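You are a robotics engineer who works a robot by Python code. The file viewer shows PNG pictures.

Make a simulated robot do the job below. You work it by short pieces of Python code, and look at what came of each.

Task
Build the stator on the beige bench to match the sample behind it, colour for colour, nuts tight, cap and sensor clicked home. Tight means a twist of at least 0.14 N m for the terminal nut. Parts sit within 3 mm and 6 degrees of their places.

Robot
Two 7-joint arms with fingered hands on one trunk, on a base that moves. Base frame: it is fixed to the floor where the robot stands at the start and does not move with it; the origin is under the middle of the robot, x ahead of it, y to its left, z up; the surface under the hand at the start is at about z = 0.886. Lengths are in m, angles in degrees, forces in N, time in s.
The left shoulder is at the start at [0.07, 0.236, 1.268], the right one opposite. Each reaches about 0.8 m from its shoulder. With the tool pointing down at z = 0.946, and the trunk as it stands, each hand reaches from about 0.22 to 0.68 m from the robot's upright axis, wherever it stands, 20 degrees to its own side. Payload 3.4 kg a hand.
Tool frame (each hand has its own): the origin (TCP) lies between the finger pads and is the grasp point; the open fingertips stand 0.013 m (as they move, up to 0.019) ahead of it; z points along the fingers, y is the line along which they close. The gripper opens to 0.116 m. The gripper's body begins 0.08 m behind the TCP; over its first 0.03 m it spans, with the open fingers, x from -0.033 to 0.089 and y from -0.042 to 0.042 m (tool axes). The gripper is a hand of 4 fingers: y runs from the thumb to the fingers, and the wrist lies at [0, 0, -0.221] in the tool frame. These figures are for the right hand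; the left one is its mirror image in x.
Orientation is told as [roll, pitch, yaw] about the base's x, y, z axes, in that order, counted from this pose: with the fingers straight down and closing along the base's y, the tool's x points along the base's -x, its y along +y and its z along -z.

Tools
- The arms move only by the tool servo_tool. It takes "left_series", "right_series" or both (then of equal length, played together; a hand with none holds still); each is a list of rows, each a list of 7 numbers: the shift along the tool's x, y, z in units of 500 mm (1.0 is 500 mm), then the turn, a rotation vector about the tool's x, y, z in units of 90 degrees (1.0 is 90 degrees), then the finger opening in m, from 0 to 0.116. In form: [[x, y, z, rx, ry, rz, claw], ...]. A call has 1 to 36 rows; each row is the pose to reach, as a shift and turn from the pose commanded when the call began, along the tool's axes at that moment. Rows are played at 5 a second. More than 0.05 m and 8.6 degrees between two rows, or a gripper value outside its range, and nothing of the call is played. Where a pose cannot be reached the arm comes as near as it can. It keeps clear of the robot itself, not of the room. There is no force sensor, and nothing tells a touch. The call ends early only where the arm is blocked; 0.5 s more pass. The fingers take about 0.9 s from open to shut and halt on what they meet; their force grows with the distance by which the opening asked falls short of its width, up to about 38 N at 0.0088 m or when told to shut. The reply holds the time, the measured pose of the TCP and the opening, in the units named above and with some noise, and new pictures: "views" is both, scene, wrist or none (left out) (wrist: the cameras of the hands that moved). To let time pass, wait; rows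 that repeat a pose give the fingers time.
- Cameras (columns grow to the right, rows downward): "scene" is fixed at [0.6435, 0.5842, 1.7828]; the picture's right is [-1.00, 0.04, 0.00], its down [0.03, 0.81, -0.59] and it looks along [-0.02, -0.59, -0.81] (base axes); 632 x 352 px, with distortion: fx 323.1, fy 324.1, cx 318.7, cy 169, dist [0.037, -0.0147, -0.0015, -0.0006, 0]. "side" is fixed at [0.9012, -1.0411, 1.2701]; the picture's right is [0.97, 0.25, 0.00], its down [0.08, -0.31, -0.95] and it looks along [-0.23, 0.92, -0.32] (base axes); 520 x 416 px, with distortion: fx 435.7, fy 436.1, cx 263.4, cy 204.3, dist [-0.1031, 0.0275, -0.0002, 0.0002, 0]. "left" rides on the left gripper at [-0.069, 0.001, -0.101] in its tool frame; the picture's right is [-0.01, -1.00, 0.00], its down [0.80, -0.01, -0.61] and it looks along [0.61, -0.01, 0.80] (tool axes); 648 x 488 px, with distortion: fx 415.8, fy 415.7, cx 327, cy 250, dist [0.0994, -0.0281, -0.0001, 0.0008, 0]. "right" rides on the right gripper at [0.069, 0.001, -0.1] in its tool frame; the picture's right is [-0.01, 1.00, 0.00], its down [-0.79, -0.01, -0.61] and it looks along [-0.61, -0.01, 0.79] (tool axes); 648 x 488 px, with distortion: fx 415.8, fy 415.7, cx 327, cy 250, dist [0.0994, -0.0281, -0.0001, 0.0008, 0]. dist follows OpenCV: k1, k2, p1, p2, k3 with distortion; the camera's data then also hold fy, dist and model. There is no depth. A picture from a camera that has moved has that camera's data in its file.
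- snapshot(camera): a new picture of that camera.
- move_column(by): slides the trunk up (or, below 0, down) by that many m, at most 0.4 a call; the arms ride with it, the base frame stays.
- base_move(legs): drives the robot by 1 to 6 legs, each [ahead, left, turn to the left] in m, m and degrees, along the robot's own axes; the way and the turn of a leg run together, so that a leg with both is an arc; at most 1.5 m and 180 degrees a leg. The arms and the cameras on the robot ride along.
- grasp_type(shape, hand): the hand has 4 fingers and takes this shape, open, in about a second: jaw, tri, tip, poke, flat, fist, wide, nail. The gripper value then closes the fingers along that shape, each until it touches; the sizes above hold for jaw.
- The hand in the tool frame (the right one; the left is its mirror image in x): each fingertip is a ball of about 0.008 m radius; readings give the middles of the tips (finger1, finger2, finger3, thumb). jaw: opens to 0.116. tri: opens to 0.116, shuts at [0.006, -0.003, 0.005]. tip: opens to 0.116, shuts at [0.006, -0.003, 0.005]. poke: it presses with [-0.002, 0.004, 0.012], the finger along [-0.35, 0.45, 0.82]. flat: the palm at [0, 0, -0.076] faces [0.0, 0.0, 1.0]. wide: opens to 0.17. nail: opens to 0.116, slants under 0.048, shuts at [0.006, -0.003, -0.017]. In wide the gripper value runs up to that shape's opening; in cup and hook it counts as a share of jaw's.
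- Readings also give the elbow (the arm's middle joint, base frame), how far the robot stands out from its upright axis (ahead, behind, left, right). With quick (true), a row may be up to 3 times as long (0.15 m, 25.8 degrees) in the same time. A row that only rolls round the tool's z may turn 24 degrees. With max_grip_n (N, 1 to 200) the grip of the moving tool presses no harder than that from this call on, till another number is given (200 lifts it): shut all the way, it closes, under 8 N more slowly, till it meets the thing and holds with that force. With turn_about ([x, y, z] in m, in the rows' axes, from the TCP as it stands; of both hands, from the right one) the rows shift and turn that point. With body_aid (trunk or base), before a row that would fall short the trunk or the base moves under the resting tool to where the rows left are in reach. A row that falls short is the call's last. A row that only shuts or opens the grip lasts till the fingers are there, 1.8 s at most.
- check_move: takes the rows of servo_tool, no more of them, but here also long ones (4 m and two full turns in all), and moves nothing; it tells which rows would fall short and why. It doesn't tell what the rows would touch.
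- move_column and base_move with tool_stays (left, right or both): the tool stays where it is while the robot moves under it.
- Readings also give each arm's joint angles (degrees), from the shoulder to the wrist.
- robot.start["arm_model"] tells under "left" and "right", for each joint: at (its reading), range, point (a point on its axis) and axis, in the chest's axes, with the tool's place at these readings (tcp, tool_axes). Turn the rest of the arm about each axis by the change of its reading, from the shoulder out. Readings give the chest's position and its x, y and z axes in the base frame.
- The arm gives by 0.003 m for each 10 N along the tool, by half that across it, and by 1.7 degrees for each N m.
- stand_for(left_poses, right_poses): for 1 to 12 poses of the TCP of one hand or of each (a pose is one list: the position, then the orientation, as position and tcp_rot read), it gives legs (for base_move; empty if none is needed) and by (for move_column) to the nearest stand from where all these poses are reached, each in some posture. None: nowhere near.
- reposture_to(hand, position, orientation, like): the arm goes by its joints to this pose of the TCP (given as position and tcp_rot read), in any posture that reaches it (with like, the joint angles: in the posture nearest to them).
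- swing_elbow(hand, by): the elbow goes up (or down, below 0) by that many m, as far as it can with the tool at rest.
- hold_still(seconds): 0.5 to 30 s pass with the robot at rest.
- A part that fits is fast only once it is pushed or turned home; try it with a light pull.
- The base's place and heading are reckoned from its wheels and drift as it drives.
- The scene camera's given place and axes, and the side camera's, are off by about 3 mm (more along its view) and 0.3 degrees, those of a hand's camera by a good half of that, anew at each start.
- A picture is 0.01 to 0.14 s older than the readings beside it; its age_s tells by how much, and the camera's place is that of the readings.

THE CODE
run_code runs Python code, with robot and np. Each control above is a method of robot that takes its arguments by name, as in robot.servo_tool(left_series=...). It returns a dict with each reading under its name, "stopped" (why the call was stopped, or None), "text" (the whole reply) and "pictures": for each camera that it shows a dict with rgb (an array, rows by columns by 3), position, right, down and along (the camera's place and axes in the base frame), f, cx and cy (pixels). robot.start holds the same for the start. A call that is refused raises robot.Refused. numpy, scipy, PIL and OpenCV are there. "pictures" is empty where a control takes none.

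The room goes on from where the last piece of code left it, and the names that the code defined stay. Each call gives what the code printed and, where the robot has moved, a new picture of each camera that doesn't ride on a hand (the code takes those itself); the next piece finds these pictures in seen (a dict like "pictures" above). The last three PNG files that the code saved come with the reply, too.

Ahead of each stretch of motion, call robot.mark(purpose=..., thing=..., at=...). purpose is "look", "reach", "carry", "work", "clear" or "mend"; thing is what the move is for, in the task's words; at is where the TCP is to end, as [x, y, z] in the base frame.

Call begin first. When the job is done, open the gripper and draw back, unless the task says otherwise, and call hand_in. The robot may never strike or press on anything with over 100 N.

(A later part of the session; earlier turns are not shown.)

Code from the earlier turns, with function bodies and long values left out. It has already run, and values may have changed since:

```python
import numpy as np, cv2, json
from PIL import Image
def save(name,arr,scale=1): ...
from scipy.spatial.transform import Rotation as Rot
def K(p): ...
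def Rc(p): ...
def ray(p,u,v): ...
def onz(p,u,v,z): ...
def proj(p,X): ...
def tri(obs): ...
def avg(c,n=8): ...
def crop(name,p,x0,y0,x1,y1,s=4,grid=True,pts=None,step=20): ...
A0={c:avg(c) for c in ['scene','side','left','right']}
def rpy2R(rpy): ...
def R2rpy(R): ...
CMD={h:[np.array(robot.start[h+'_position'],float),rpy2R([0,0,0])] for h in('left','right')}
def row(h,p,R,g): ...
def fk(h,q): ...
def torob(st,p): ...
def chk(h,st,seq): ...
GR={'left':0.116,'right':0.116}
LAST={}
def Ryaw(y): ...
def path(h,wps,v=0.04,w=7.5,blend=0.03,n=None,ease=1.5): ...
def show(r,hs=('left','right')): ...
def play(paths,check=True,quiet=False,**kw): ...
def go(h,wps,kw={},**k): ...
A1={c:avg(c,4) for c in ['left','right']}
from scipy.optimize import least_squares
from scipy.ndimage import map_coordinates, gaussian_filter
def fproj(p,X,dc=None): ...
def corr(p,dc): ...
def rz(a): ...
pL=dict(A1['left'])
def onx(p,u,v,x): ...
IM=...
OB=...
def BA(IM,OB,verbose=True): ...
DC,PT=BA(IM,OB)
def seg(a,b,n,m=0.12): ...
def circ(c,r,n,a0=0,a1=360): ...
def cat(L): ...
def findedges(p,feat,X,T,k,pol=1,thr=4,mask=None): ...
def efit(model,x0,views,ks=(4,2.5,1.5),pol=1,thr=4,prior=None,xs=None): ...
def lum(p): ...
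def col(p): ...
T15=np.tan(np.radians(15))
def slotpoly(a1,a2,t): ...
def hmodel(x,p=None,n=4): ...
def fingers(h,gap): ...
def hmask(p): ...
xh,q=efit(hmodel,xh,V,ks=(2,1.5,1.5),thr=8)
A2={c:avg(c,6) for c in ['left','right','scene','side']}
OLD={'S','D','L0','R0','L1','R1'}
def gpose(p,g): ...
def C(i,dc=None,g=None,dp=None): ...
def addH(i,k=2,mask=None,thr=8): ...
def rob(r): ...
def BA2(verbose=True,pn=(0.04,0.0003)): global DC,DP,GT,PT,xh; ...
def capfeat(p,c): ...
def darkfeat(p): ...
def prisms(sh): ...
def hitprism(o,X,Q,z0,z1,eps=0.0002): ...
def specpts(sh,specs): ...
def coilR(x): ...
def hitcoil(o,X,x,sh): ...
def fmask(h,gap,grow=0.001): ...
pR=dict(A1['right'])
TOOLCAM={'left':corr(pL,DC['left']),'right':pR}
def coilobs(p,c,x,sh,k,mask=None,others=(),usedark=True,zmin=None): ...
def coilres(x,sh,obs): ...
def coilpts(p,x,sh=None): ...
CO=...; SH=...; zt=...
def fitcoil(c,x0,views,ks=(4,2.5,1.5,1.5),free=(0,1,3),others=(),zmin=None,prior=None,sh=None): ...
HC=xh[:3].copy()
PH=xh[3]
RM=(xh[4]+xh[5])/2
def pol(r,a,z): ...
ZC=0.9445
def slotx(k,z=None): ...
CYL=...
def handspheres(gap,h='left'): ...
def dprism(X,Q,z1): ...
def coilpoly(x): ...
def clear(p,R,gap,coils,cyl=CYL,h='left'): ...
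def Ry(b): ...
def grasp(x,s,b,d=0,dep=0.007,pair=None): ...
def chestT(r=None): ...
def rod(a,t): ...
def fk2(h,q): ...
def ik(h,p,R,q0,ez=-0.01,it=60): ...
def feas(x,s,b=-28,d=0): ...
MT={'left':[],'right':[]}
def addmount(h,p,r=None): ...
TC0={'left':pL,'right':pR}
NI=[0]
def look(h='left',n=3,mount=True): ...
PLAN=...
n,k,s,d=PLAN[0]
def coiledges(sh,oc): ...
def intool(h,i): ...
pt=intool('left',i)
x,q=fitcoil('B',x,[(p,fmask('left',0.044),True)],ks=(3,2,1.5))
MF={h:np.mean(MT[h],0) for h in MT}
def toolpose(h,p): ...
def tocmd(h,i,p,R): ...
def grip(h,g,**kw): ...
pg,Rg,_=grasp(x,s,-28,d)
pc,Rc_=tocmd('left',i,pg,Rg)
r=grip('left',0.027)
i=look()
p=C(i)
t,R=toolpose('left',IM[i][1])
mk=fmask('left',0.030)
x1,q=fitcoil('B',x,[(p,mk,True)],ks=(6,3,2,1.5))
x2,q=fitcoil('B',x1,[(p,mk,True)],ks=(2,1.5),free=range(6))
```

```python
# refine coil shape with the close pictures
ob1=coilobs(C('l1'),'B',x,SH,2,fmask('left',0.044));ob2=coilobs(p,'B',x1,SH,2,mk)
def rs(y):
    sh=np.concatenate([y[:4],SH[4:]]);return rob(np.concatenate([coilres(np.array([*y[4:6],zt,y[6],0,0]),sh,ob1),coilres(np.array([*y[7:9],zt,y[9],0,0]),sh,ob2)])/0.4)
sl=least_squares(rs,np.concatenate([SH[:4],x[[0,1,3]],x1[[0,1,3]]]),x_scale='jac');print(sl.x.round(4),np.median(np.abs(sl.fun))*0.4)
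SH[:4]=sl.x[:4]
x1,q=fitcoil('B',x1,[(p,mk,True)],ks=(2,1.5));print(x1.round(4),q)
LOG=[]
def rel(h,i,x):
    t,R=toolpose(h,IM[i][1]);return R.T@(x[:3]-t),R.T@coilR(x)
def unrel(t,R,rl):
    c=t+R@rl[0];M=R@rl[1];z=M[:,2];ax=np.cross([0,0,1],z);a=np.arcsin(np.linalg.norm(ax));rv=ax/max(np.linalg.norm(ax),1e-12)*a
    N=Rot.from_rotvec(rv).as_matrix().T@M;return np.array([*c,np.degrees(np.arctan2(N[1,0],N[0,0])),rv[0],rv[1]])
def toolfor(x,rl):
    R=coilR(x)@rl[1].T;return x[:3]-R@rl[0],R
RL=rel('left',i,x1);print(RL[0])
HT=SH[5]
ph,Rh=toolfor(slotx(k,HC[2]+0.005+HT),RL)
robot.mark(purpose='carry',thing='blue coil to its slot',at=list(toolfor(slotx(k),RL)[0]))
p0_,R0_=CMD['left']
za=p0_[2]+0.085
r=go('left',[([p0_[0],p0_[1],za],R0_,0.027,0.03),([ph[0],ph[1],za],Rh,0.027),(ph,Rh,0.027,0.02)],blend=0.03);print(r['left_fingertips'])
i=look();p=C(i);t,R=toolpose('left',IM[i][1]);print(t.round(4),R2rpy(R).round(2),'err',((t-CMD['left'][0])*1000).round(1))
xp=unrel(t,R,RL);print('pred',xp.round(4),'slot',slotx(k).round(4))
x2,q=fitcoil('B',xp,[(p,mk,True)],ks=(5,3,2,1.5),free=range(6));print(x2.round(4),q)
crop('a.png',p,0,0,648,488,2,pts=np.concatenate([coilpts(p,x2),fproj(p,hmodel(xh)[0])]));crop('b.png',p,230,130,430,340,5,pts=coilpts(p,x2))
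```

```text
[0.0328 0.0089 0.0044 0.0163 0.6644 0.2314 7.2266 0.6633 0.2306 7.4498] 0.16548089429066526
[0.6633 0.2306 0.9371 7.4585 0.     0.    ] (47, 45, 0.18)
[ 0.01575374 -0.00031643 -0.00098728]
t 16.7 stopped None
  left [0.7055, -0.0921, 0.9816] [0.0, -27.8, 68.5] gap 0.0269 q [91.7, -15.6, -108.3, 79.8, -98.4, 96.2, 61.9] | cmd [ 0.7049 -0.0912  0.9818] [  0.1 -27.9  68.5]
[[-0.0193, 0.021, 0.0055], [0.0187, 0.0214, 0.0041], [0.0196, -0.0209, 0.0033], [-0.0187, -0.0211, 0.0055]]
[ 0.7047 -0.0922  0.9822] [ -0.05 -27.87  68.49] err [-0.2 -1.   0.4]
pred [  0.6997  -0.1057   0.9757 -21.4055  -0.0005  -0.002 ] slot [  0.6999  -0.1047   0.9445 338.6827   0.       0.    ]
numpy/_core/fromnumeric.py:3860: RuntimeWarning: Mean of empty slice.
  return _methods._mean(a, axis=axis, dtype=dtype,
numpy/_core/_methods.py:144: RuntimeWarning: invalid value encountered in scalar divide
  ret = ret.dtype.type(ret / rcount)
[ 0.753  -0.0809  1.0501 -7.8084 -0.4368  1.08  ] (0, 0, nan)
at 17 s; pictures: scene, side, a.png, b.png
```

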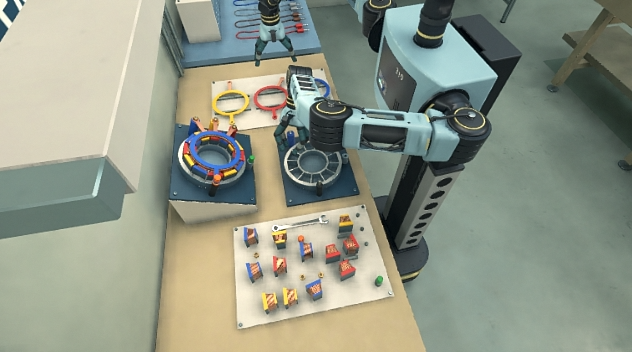

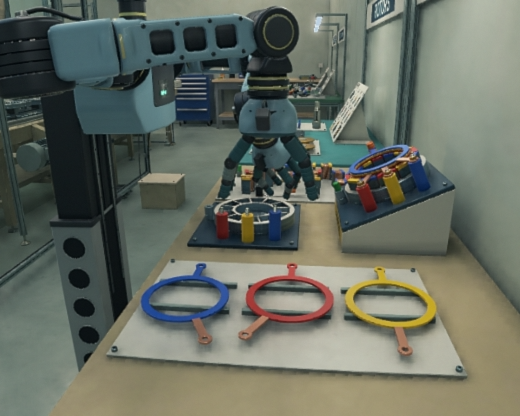

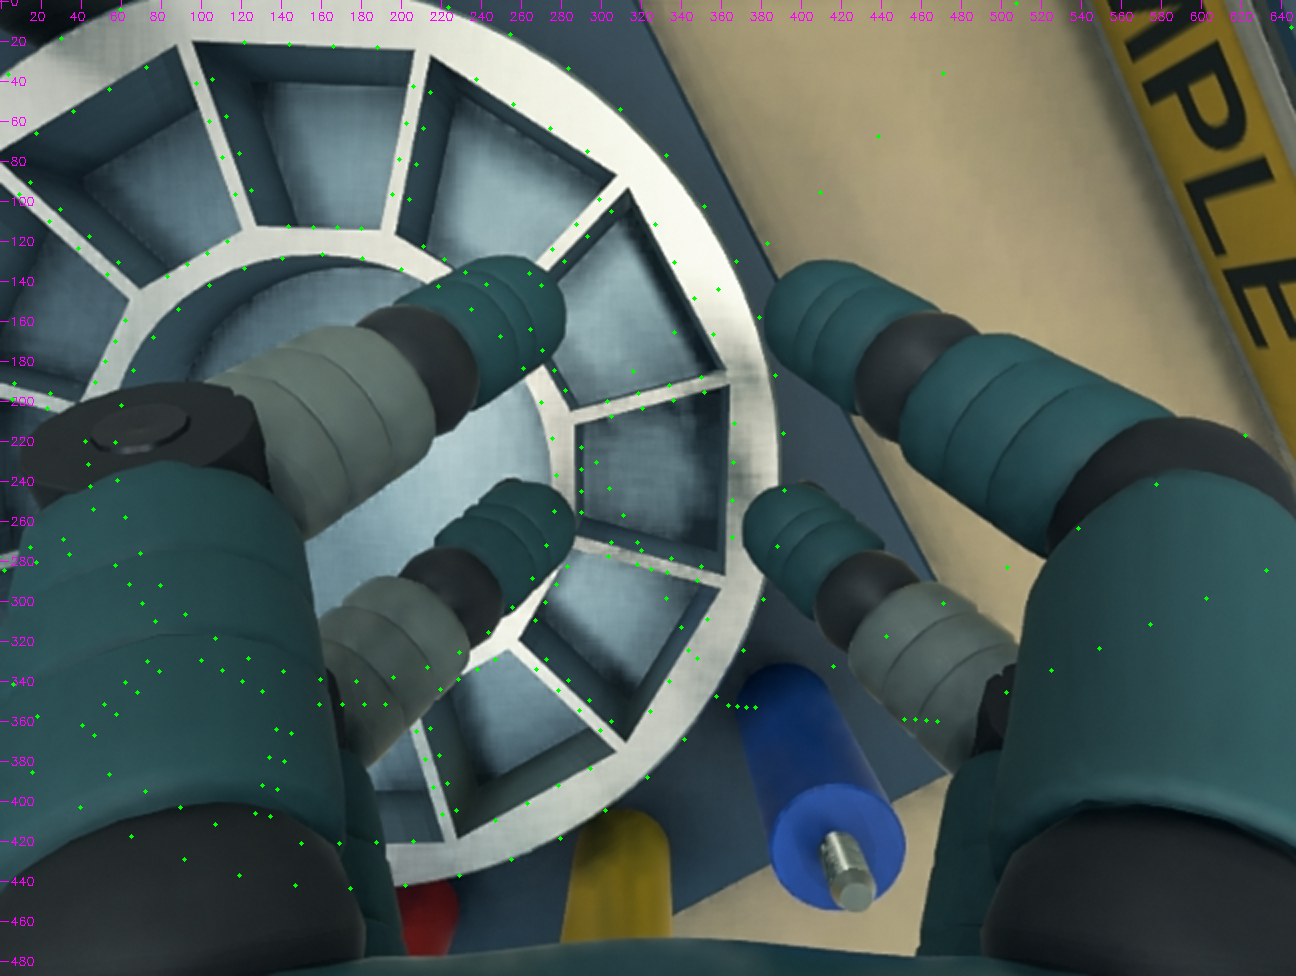

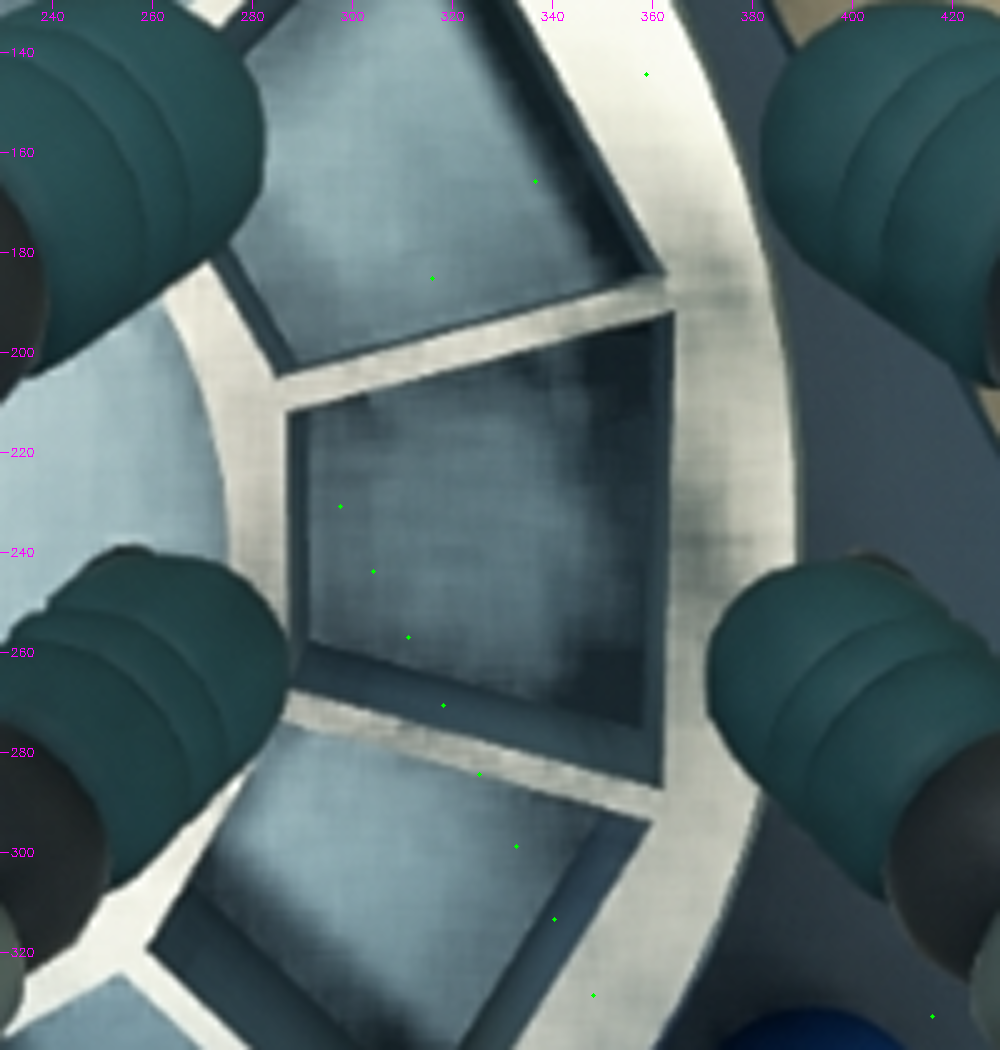

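```python
print(i)
mk=fmask('left',0.027)
print(addH(i,5,mk));BA2(False);print(addH(i,2,mk));BA2()
p=C(i)
def fm(x,p_=None): return hmodel(np.array([*x[:4],*x[4:]]))
xq,q=efit(hmodel,xh,[(p,lum(p),mk)],ks=(2,1.5),thr=10,prior=[1,1,1e-5,100,1,1,1,1,1]);print('own fit',xq.round(5),q)
Q=slotpoly(*xh[4:7])@rz(xh[3]+330).T+xh[:3]
for uv in[(230+309/5-.5,130+640/5-.5),(230+643/5-.5,130+727/5-.5),(133,41),(199,42)]:
    o,d=ray(p,*uv);QQ=np.concatenate([slotpoly(*xh[4:7])@rz(xh[3]+30*j).T+xh[:3] for j in range(12)])
    print('floor',min(((round(np.linalg.norm((o+d*t)[:2]-q[:2]),5),(o+d*t)[2].round(4)) for q in QQ for t in np.arange(0.19,0.27,0.0002))))
sN=avg('scene',6);IM['S3']=('scene',sN);OLD.add('S3')
xb,q=fitcoil('B',x1,[(C('S3'),None,False)],ks=(2,2,1.5));xb0,q0_=fitcoil('B',x1,[(C('S'),None,False)],ks=(2,2,1.5));print(xb.round(4),xb0.round(4),q)
crop('a.png',p,0,0,648,488,2,pts=fproj(p,hmodel(xh)[0]));crop('b.png',C('S3'),270,220,340,290,12,pts=coilpts(C('S3'),xb))
```

```text
l3
142
141
cost 153.3 1707 3
scene [-0.08  0.27  0.23] [ 0.6  0.5 -3.2] sd [1.8 1.9 1.4]
side [-0.09 -0.03  0.11] [-0.5 -0.   1.2] sd [1.5 1.6 1.6]
left [-0.13  0.01 -0.27] [-0.5  0.1 -0.1] sd [0.5 0.6 0.7]
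right [-0.05 -0.1  -0.06] [ 2.2 -0.6  2.8] sd [0.6 0.7 0.7]
G [ 0.0033 -0.001   0.0002] H [ 0.6352 -0.0791  0.9199  8.6111  0.0522  0.0861  0.0016  0.0469  0.0974] sd [0.42 0.43 0.77]
L0 [-0.   -0.   -0.02] [-0.14 -0.11  0.01]
L1 [0.02 0.01 0.  ] [ 0.13  0.06 -0.01]
L2 [-0.03 -0.01  0.  ] [-0.06  0.21 -0.05]
R0 [-0.   -0.01 -0.02] [-0.06 -0.03 -0.02]
R1 [ 0.01  0.02 -0.01] [ 0.16 -0.1   0.01]
R2 [-0.01 -0.02  0.03] [-0.03  0.12  0.1 ]
l1 [ 0.01 -0.02 -0.  ] [-0.27 -0.09  0.  ]
l3 [ 0.01  0.02 -0.  ] [ 0.32 -0.07  0.04]
own fit [ 0.63518 -0.07905  0.91994  8.60593  0.05219  0.08615  0.00157  0.04701  0.09734] (151, 0.06635673648000089)
floor (np.float64(6e-05), np.float64(0.8965))
floor (np.float64(0.00014), np.float64(0.8949))
floor (np.float64(0.00194), np.float64(0.89))
floor (np.float64(0.00697), np.float64(0.9138))
[0.664  0.2346 0.9371 6.1788 0.     0.    ] [0.6642 0.2339 0.9371 6.096  0.     0.    ] (35, 35, 0.1)
at 17 s; pictures: a.png, b.png
```

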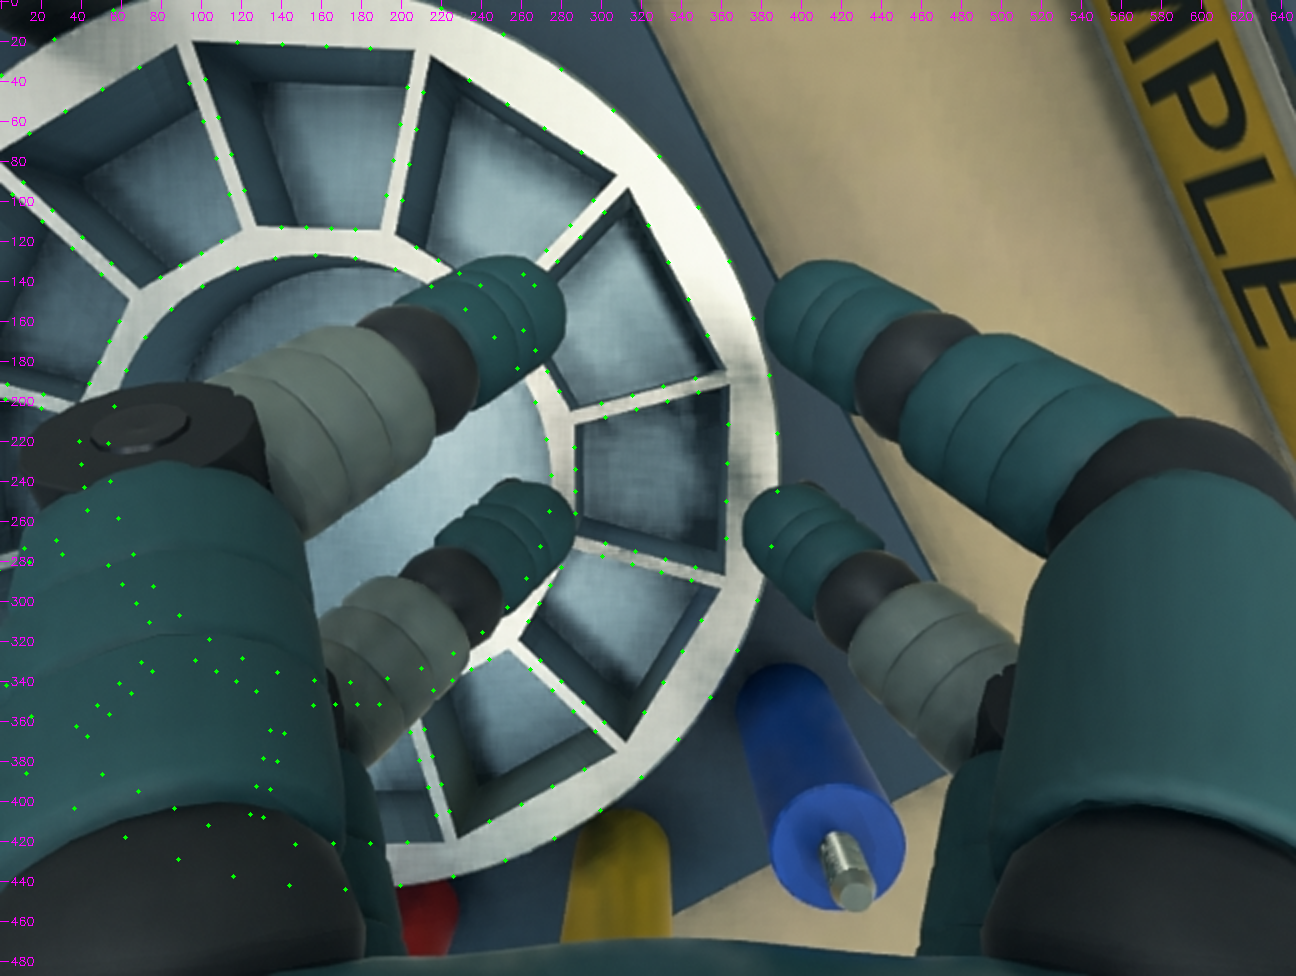

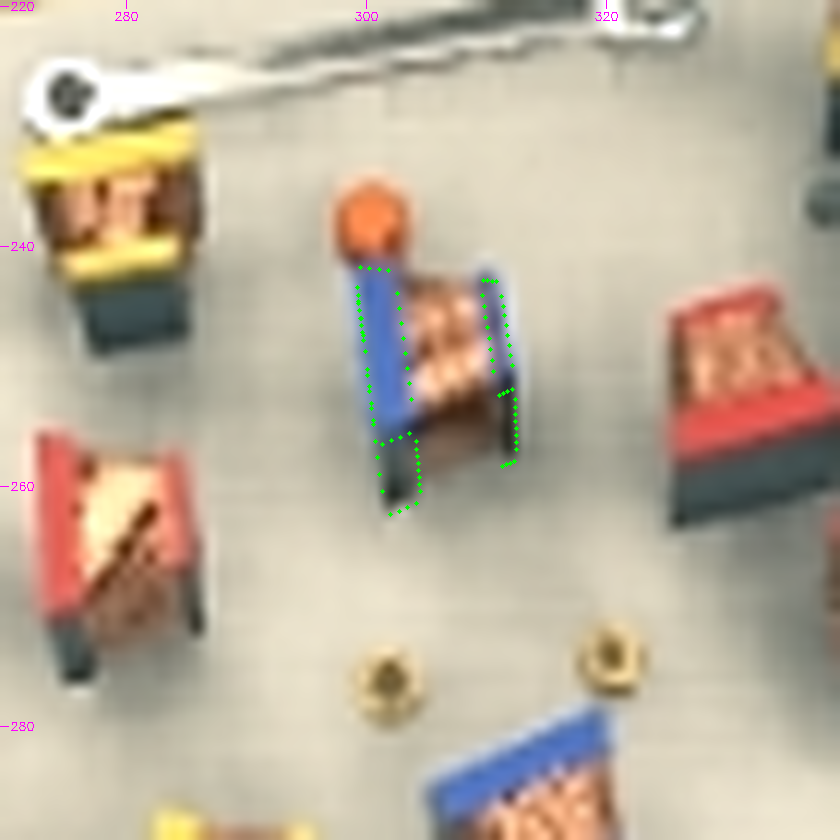

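```python
def updH():
    global HC,PH,RM,ZC
    HC=xh[:3].copy();PH=xh[3];RM=(xh[4]+xh[5])/2;ZC=HC[2]-0.025+0.05
updH();zt=0.9365;HT=0.05
CO[n]=x1.copy();CO[n][2]=zt
pg,Rg,_=grasp(CO[n],s,-28,d)
robot.mark(purpose='mend',thing='blue coil that slipped',at=list(pg))
p0_,R0_=CMD['left']
r=go('left',[(p0_+[0,0,0.02],R0_,0.03),(pg+[0,0,0.06],Rg,0.044),(pg+[0,0,0.022],Rg,0.044,0.025)],blend=0.03)
def pickfix(n,gap,ks=(8,4,2,1.5)):
    global i,p
    i=look();p=C(i);t,R=toolpose('left',IM[i][1]);LOG.append((i,CMD['left'][0].copy(),CMD['left'][1].copy(),t,R,LAST['left_joint angles']))
    x,q=fitcoil(n[0],CO[n],[(p,fmask('left',gap),True)],ks=ks)
    print('err',((t-CMD['left'][0])*1000).round(1),n,x.round(4),q,'shift',((x-CO[n])[[0,1,3]]*[1000,1000,1]).round(1));return x,q
x,q=pickfix(n,0.044);CO[n]=x
pg,Rg,_=grasp(x,s,-28,d,dep=0.008);pc,Rc_=tocmd('left',i,pg,Rg)
r=go('left',[(pc+[0,0,0.010],Rc_,0.044),(pc,Rc_,0.044)],v=0.015,blend=0.008)
r=grip('left',0.0,max_grip_n=25);print(r['left_fingertips'])
i=look();p=C(i);t,R=toolpose('left',IM[i][1]);print('err',((t-CMD['left'][0])*1000).round(1))
mk=fmask('left',0.030)|fmask('left',0.0)&(np.arange(488)[:,None]<200)
x1,q=fitcoil('B',x,[(p,mk,True)],ks=(6,3,2,1.5));print(x1.round(4),q)
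crop('a.png',p,0,0,648,488,2,pts=coilpts(p,x1))
```

```text
Traceback (most recent call last):
  File "code27", line 7, in <module>
    pg,Rg,_=grasp(CO[n],s,-28,d)
            ~~~~~^^^^^^^^^^^^^^^
  File "code20", line 38, in grasp
    g=x[:3]+np.array([np.cos(np.radians(psi))*d,np.sin(np.radians(psi))*d,-dep])
            ~~~~~~~~^^^^^^^^^^^^^^^^^^^^^^^^^^^^^^^^^^^^^^^^^^^^^^^^^^^^^^^^^^^^
ValueError: setting an array element with a sequence. The requested array has an inhomogeneous shape after 1 dimensions. The detected shape was (3,) + inhomogeneous part.
at 17 s; pictures: none, as the robot has not moved
```

```python
J={}   # the job in hand
def setjob(n,k,s,d,dep=0.008,b=-28): J.clear();J.update(n=n,k=k,s=s,d=d,dep=dep,b=b)
CN={'R':'red','Y':'yellow','B':'blue'}
def logpose(h,i):
    t,R=toolpose(h,IM[i][1]);LOG.append((h,i,CMD[h][0].copy(),CMD[h][1].copy(),t,R,LAST[h+'_joint angles']))
    print(i,'arm err mm',((t-CMD[h][0])*1000).round(1),'deg',np.degrees(Rot.from_matrix(R@CMD[h][1].T).as_rotvec()).round(2));return t,R
def pickfix(gap,ks=(8,4,2,1.5)):
    n=J['n'];i=look();p=C(i);logpose('left',i);J['i']=i
    x,q=fitcoil(n[0],CO[n],[(p,fmask('left',gap),True)],ks=ks)
    print(n,x.round(4),q,'shift',((x-CO[n])[[0,1,3]]*[1000,1000,1]).round(1));J['x']=x;return x,q
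MK=fmask('left',0.030)|fmask('left',0.0)&(np.arange(488)[:,None]<200)
def pinch(gap=0.044,force=25,off=0):
    x=J['x'];CO[J['n']]=x
    pg,Rg,_=grasp(x,J['s'],J['b'],J['d'],dep=J['dep']);pg=pg+rz(x[3])[:,0]*off;pc,Rc_=tocmd('left',J['i'],pg,Rg)
    go('left',[(pc+[0,0,J['dep']+0.006],Rc_,gap),(pc,Rc_,gap)],v=0.015,blend=0.006,kw=dict(quiet=True))
    r=grip('left',0.0,max_grip_n=force,quiet=True);print(r['left_finger_gap'],r['left_fingertips'])
    i=look();p=C(i);logpose('left',i)
    x1,q=fitcoil(J['n'][0],x,[(p,MK,True)],ks=(6,3,2,1.5));print('held',x1.round(4),q)
    J['RL']=rel('left',i,x1);J['i']=i;print('rel',(J['RL'][0]*1000).round(1))
    crop('a.png',p,0,0,648,488,2,pts=coilpts(p,x1));return q
setjob(*PLAN[0]);CO['B2'][2]=zt
pg,Rg,_=grasp(CO['B2'],1,-28,0)
robot.mark(purpose='mend',thing='blue coil that slipped',at=list(pg))
p0_,R0_=CMD['left']
r=go('left',[(p0_+[0,0,0.02],R0_,0.03),(pg+[0,0,0.06],Rg,0.044),(pg+[0,0,0.022],Rg,0.044,0.025)],blend=0.03)
x,q=pickfix(0.044)
if q[1]>30: pinch()
```

```text
t 19.6 stopped None
  left [0.662, 0.245, 0.9651] [-0.1, -28.0, 97.5] gap 0.0437 q [98.4, 44.7, -120.2, 113.4, -106.5, 90.7, 65.9] | cmd [0.6614 0.2449 0.9648] [  0.  -28.   97.5]
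l4 arm err mm [-0.3 -0.2  0.7] deg [-0.03  0.09  0.11]
B2 [0.6646 0.2307 0.9365 7.1646 0.     0.    ] (57, 54, 0.21) shift [ 1.4  0.1 -0.3]
0.0078 [[-0.0191, 0.0049, 0.0045], [0.019, 0.0233, 0.0039], [0.0186, -0.0198, 0.0037], [-0.0189, -0.0043, 0.0035]]
l5 arm err mm [0.4 0.8 0. ] deg [-0.02  0.14  0.04]
held [0.6647 0.2316 0.9365 6.9691 0.     0.    ] (34, 33, 0.17)
rel [14.9  0.5 -2.6]
at 26 s; pictures: scene, side, a.png
```

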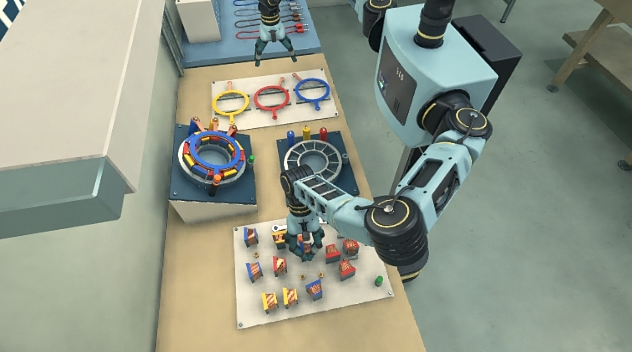

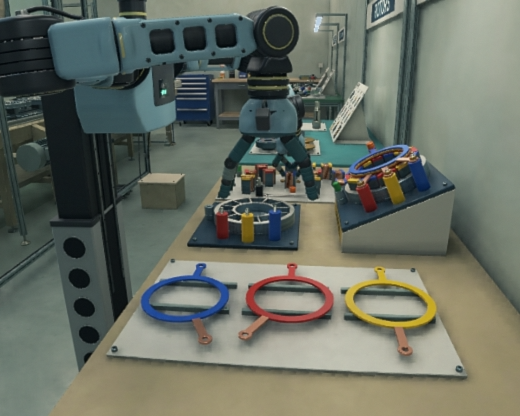

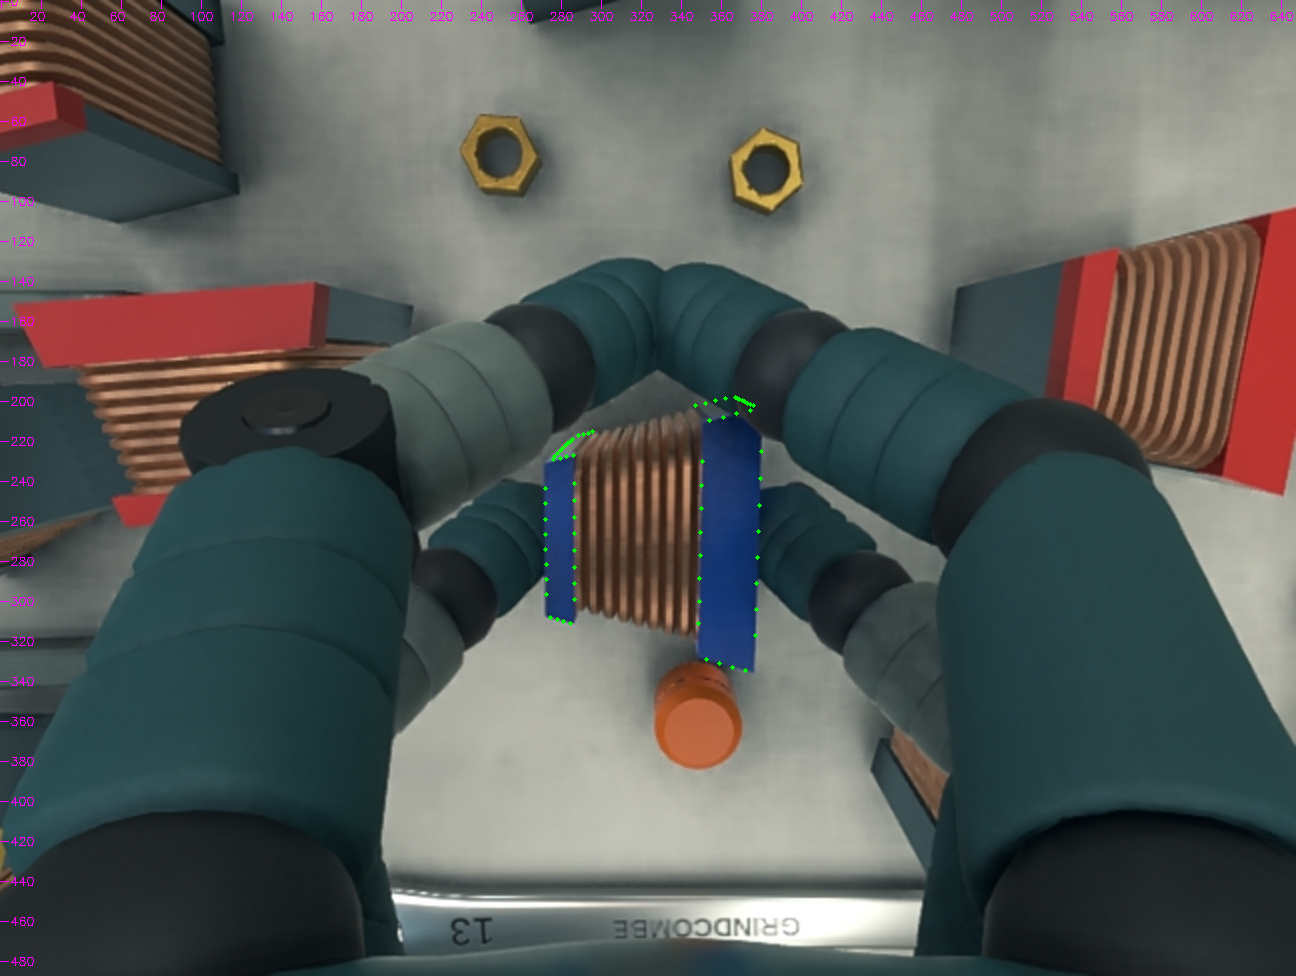

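```python
robot.mark(purpose='carry',thing='blue coil to its slot',at=list(toolfor(slotx(J['k']),J['RL'])[0]))
p0_,R0_=CMD['left']
r=go('left',[(p0_+[0,0,0.02],R0_,0.0)],v=0.012);print(r['left_finger_gap'],r['left_fingertips'])
def heldfit(ks=(5,3,2,1.5),zmin=None,tag='a'):
    i=look();p=C(i);t,R=logpose('left',i);J['i']=i
    xp=unrel(t,R,J['RL'])
    x,q=fitcoil(J['n'][0],xp,[(p,MK,True)],ks=ks,free=range(6),prior=[.003,.003,.002,3,.03,.03],zmin=zmin)
    print('pred',xp.round(4),'\nfit ',x.round(4),q,'rel',(rel('left',i,x)[0]*1000).round(1))
    return p,x,q
p,x,q=heldfit()
crop('a.png',p,0,0,648,488,2,pts=coilpts(p,x));crop('b.png',p,230,150,430,350,5,pts=coilpts(p,x))
```

```text
t 27.5 stopped None
  left [0.6641, 0.244, 0.9609] [-0.1, -28.0, 97.0] gap 0.0078 q [97.4, 44.1, -119.9, 112.6, -107.2, 90.4, 65.5] | cmd [0.6631 0.2452 0.9612] [ -0.1 -28.   97.1]
0.0078 [[-0.0191, 0.0049, 0.0045], [0.019, 0.0233, 0.0039], [0.0186, -0.0198, 0.0037], [-0.0189, -0.0043, 0.0035]]
l6 arm err mm [ 0.6  0.9 -0.3] deg [-0.05  0.14  0.06]
pred [ 0.665   0.2317  0.9562  6.9874 -0.0005  0.0001] 
fit  [ 0.665   0.2318  0.9553  7.1415 -0.0525 -0.0111] (42, 36, 0.29) rel [15.2  0.5 -1.8]
at 28 s; pictures: scene, side, a.png, b.png
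```

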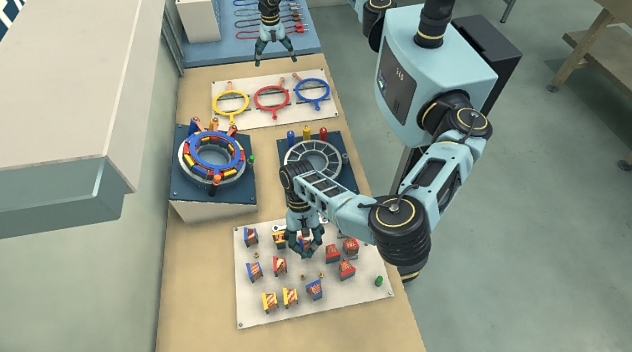

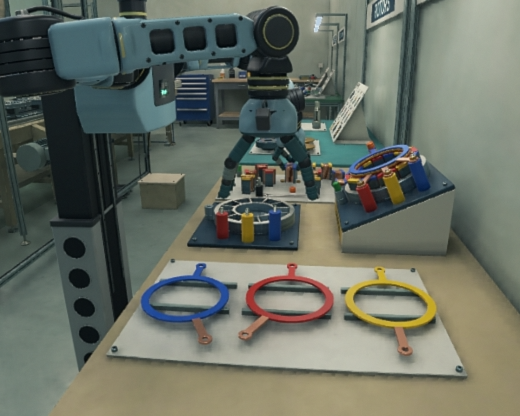

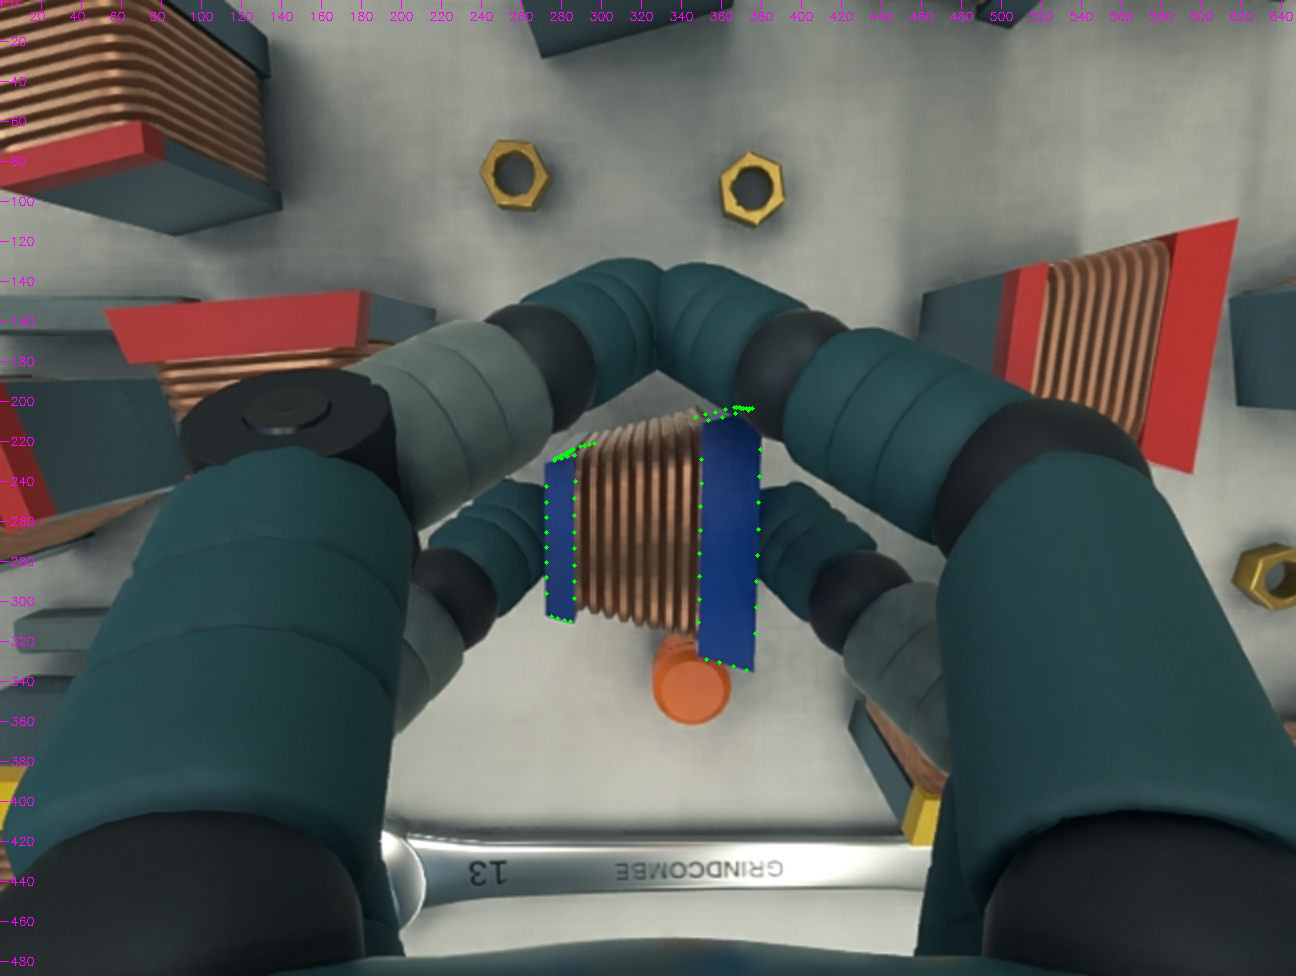

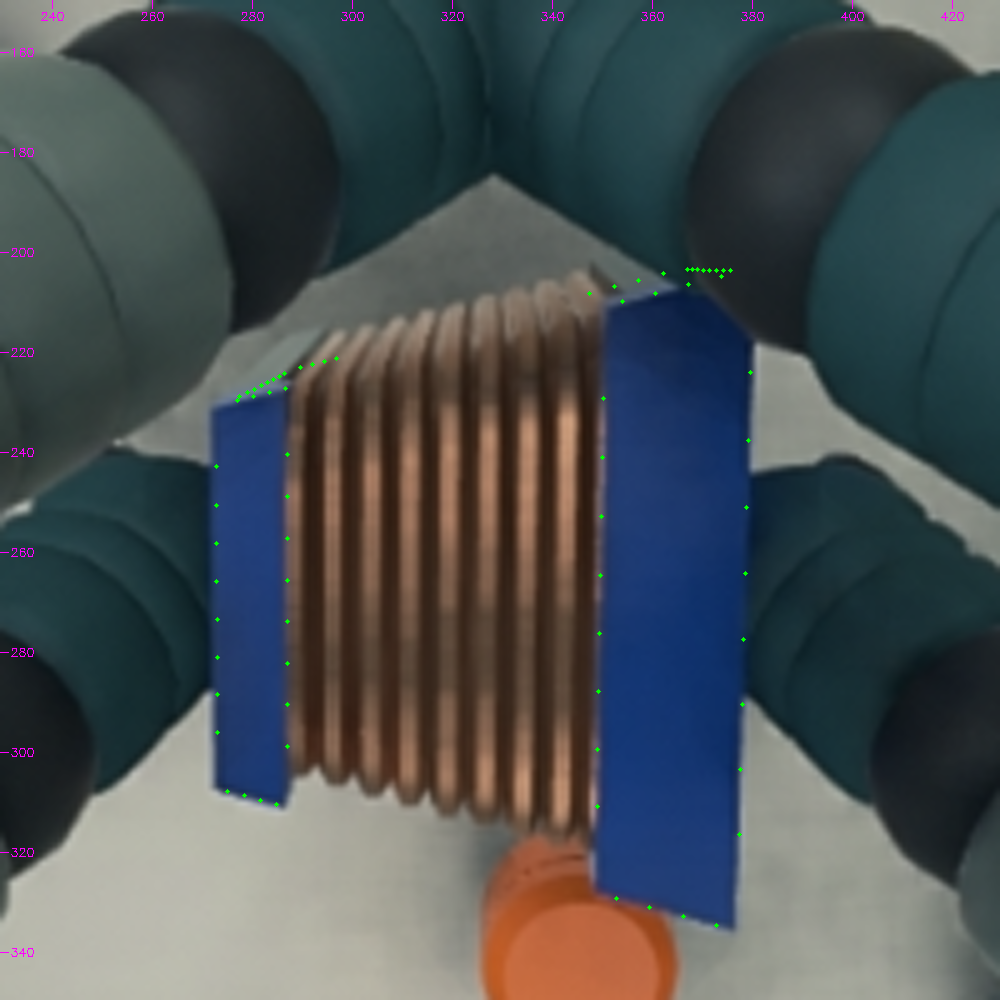

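```python
def copper(p):
    im=gaussian_filter(p['rgb'].astype(float),(0.5,0.5,0));return np.clip((im[...,0]-im[...,1])/(im[...,0]+20),0.02,0.16)*700
def sil(i):
    """near and far edge of the winding in the hand picture, and the cap fit"""
    p=C(i);t,R=toolpose('left',IM[i][1]);x=unrel(t,R,J['RL']);Rx=coilR(x);sg=J['s'];f=copper(p);out=[]
    rr=np.linspace(-0.009,0.005,15)
    for side,z,k in((sg,-0.044,9),(-sg,-0.004,5)):
        X=np.stack([rr,side*(SH[3]+rr*T15-0.0005),z+0*rr],1)@Rx.T+x[:3];uv=fproj(p,X);s_=np.arange(-k,k+.01,.25)
        V=np.mean([map_coordinates(f,[v+s_,u+0*s_],order=1) for u,v in uv],0)
        g=np.gradient(V)*(1 if side==sg else -1);g=np.clip(g-0.3*g.max(),0,None);out.append(float((g*s_).sum()/g.sum()))
    return np.array(out)
print(sil('l5'),sil('l6'))
J['i0']='l5'
def carry(above=0.005,lift=None):
    ph,Rh=toolfor(slotx(J['k'],HC[2]+above+HT),J['RL']);p0,R0_=CMD['left']
    a=p0[:2];b=ph[:2];pin=PT['blackpin'][:2];tt=np.clip((pin-a)@(b-a)/((b-a)@(b-a)),0,1);near=np.linalg.norm(a+tt*(b-a)-pin)<0.06
    za=ph[2]-above-HC[2]+(0.984 if near else 0.968)
    return go('left',[([p0[0],p0[1],za],R0_,0.0,0.025),([ph[0],ph[1],za],Rh,0.0),(ph,Rh,0.0,0.016)],blend=0.022,kw=dict(quiet=True))
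FILLED={}
def housingfix(i,k=4):
    """housing pose as seen in this picture (height fixed)"""
    p=C(i);t,R=toolpose('left',IM[i][1]);o=p['position'];X,T=hmodel(xh,n=6);occ=np.zeros(len(X),bool)
    for y in list(FILLED.values())+([unrel(t,R,J['RL'])] if J.get('held',True) and 'RL' in J else []):
        Rl=coilR(y);Q=coilpoly(np.zeros(6))*1.12;occ|=hitprism((o-y[:3])@Rl,(X-y[:3])@Rl,Q,-0.024 if y[2]<0.95 else -0.052,0.002,0)
    for c,r_,z in CYL: occ|=hitprism(o,X,np.array([c[:2]+(r_+.002)*np.array([np.cos(a),np.sin(a)]) for a in np.arange(8)*np.pi/4]),0.89,z+.002,0)
    keep=~occ&(np.linalg.norm(X[:,:2]-t[:2],axis=1)<0.12)
    def md(y,p_=None):
        X,T=hmodel(np.array([y[0],y[1],xh[2],y[2],*xh[4:]]),n=6);return X[keep],T[keep]
    y,q=efit(md,xh[[0,1,3]],[(p,lum(p),MK if GR['left']<0.02 else fmask('left',GR['left']))],ks=(k,2,1.5),thr=10,prior=[.003,.003,.5])
    return y,q,md(y)[0]
def slotfix():
    i=look();p=C(i);t,R=logpose('left',i);J['i']=i
    xp=unrel(t,R,J['RL']);x,q=fitcoil(J['n'][0],xp,[(p,MK,False)],ks=(4,2,1.5))
    ds=sil(i)-sil(J['i0']);y,qh,XH=housingfix(i)
    a=y[2]+30*J['k'];tg=np.array([y[0]+RM*np.cos(np.radians(a)),y[1]+RM*np.sin(np.radians(a)),ZC,a,0,0])
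    bot=x[:3]-coilR(x)[:,2]*HT;e=rz(a).T@(bot-tg[:3]);dy=(x[3]-a+180)%360-180
    print('slip',((x-xp)[[0,1,3]]*[1000,1000,1]).round(2),q,'sil',ds.round(2),'housing',((y-xh[[0,1,3]])*[1000,1000,1]).round(2),qh)
    print('bottom off radial,tang mm',(e[:2]*1000).round(2),'yaw',dy.round(2),'tilt',np.degrees(x[4:]).round(2),'above rim',((bot[2]-HC[2])*1000).round(1))
    J.update(x=x,tg=tg,e=e,dy=dy,ds=ds,q=q)
    crop('a.png',p,0,0,648,488,2,pts=np.concatenate([coilpts(p,x),fproj(p,XH)]))
r=carry();slotfix()
```

```text
[ 0.88675738 -3.14279582] [ 0.82183334 -3.1768676 ]
l7 arm err mm [-0.9 -0.7  1.4] deg [-0.05 -0.07  0.04]
slip [0.01 0.09 0.18] (34, 29, 0.29) sil [ 3.99 -0.99] housing [-0.04 -0.61  0.06] (129, 0.19253441016499295)
bottom off radial,tang mm [-0.71 -0.39] yaw 0.16 tilt [-0.05 -0.07] above rim 6.4
at 33 s; pictures: scene, side, a.png
```

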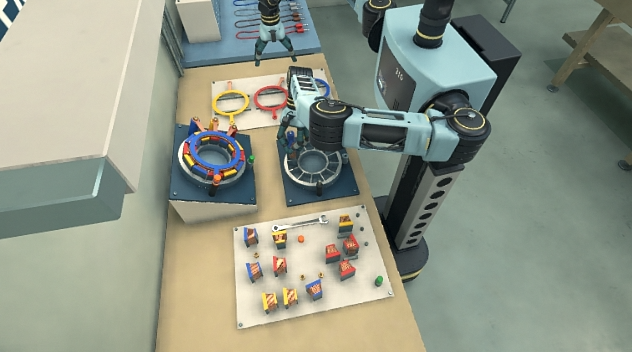

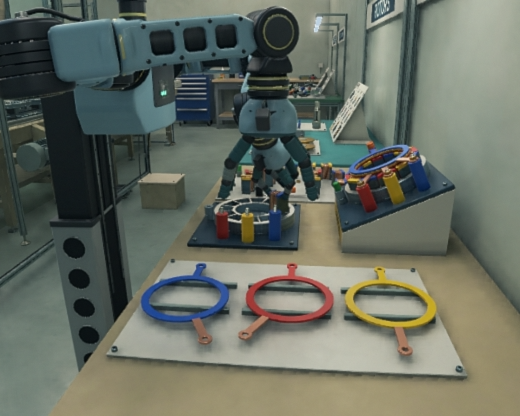

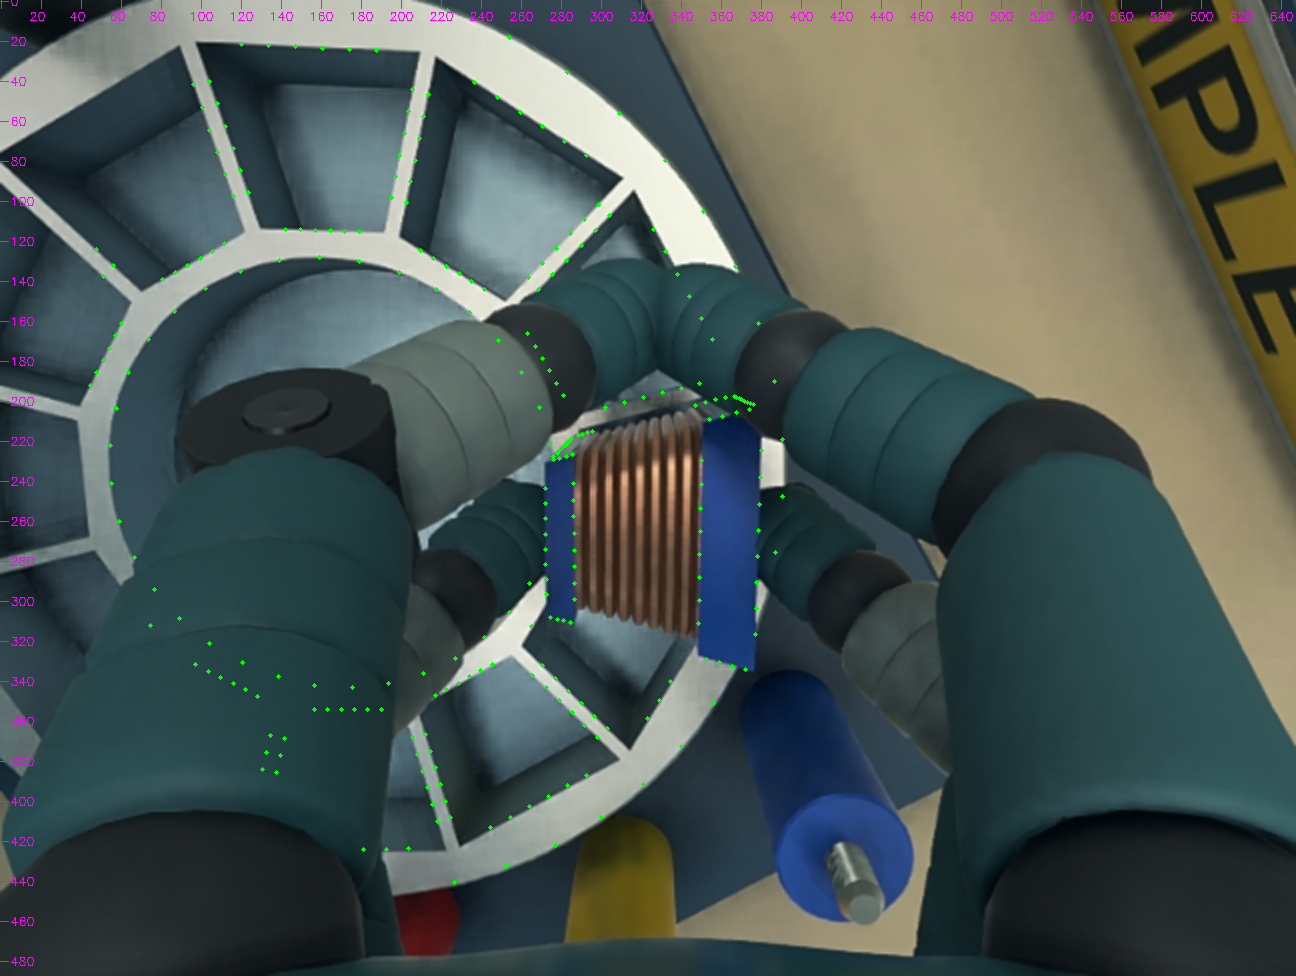

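```python
def side(name,ids,x0=255,y0=180,x1=400,y1=345,s=5,gain=1.6):
    out=[]
    for i in ids:
        im=np.clip(IM[i][1]['rgb'][y0:y1,x0:x1].astype(float)*gain,0,255).astype(np.uint8);im=cv2.resize(im,None,fx=s,fy=s,interpolation=cv2.INTER_CUBIC)
        for y in range((y0+9)//10*10,y1,10): cv2.line(im,(0,int((y-y0+.5)*s)),(12,int((y-y0+.5)*s)),(255,0,255),1)
        out.append(im)
    Image.fromarray(np.concatenate(out,1)).save(name)
side('b.png',['l5','l7'])
```

```text
at 33 s; pictures: b.png
```

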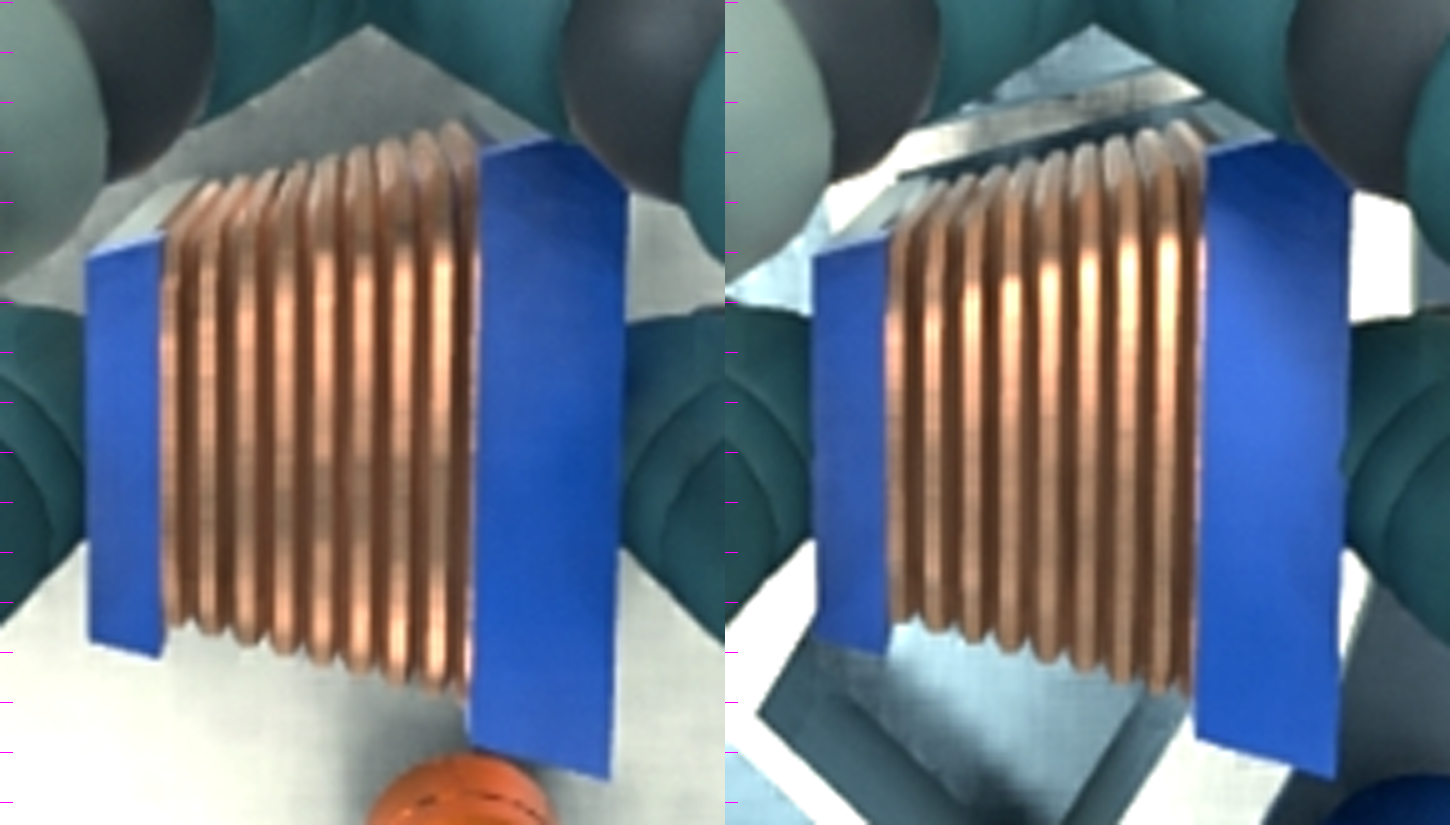

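```python
def aligned(depth):
    """command that puts the coil's bottom 'depth' under the rim"""
    i=J['i'];tg=J['tg'].copy();tg[2]=HC[2]-depth+HT
    rl=rel('left',i,J['x']);return tocmd('left',i,*toolfor(tg,rl))
pa,Ra=aligned(-0.003);pb,Rb=aligned(0.006);J['fin']=aligned(0.0255)
r=go('left',[(pa,Ra,0.0,0.004),(pb,Rb,0.0,0.005)],blend=0.001,ease=1,kw=dict(quiet=True))
slotfix();side('b.png',[J['i0'],J['i']])
```

```text
l8 arm err mm [-0.9 -0.6  0.6] deg [-0.08 -0.16  0.14]
slip [-0.02  0.13 -0.03] (34, 31, 0.28) sil [ 3.86 -1.  ] housing [-0.37  0.18  0.05] (135, 0.25738517188446375)
bottom off radial,tang mm [ 0.68 -0.5 ] yaw -0.1 tilt [-0.04 -0.09] above rim -6.8
at 37 s; pictures: scene, side, a.png, b.png
```

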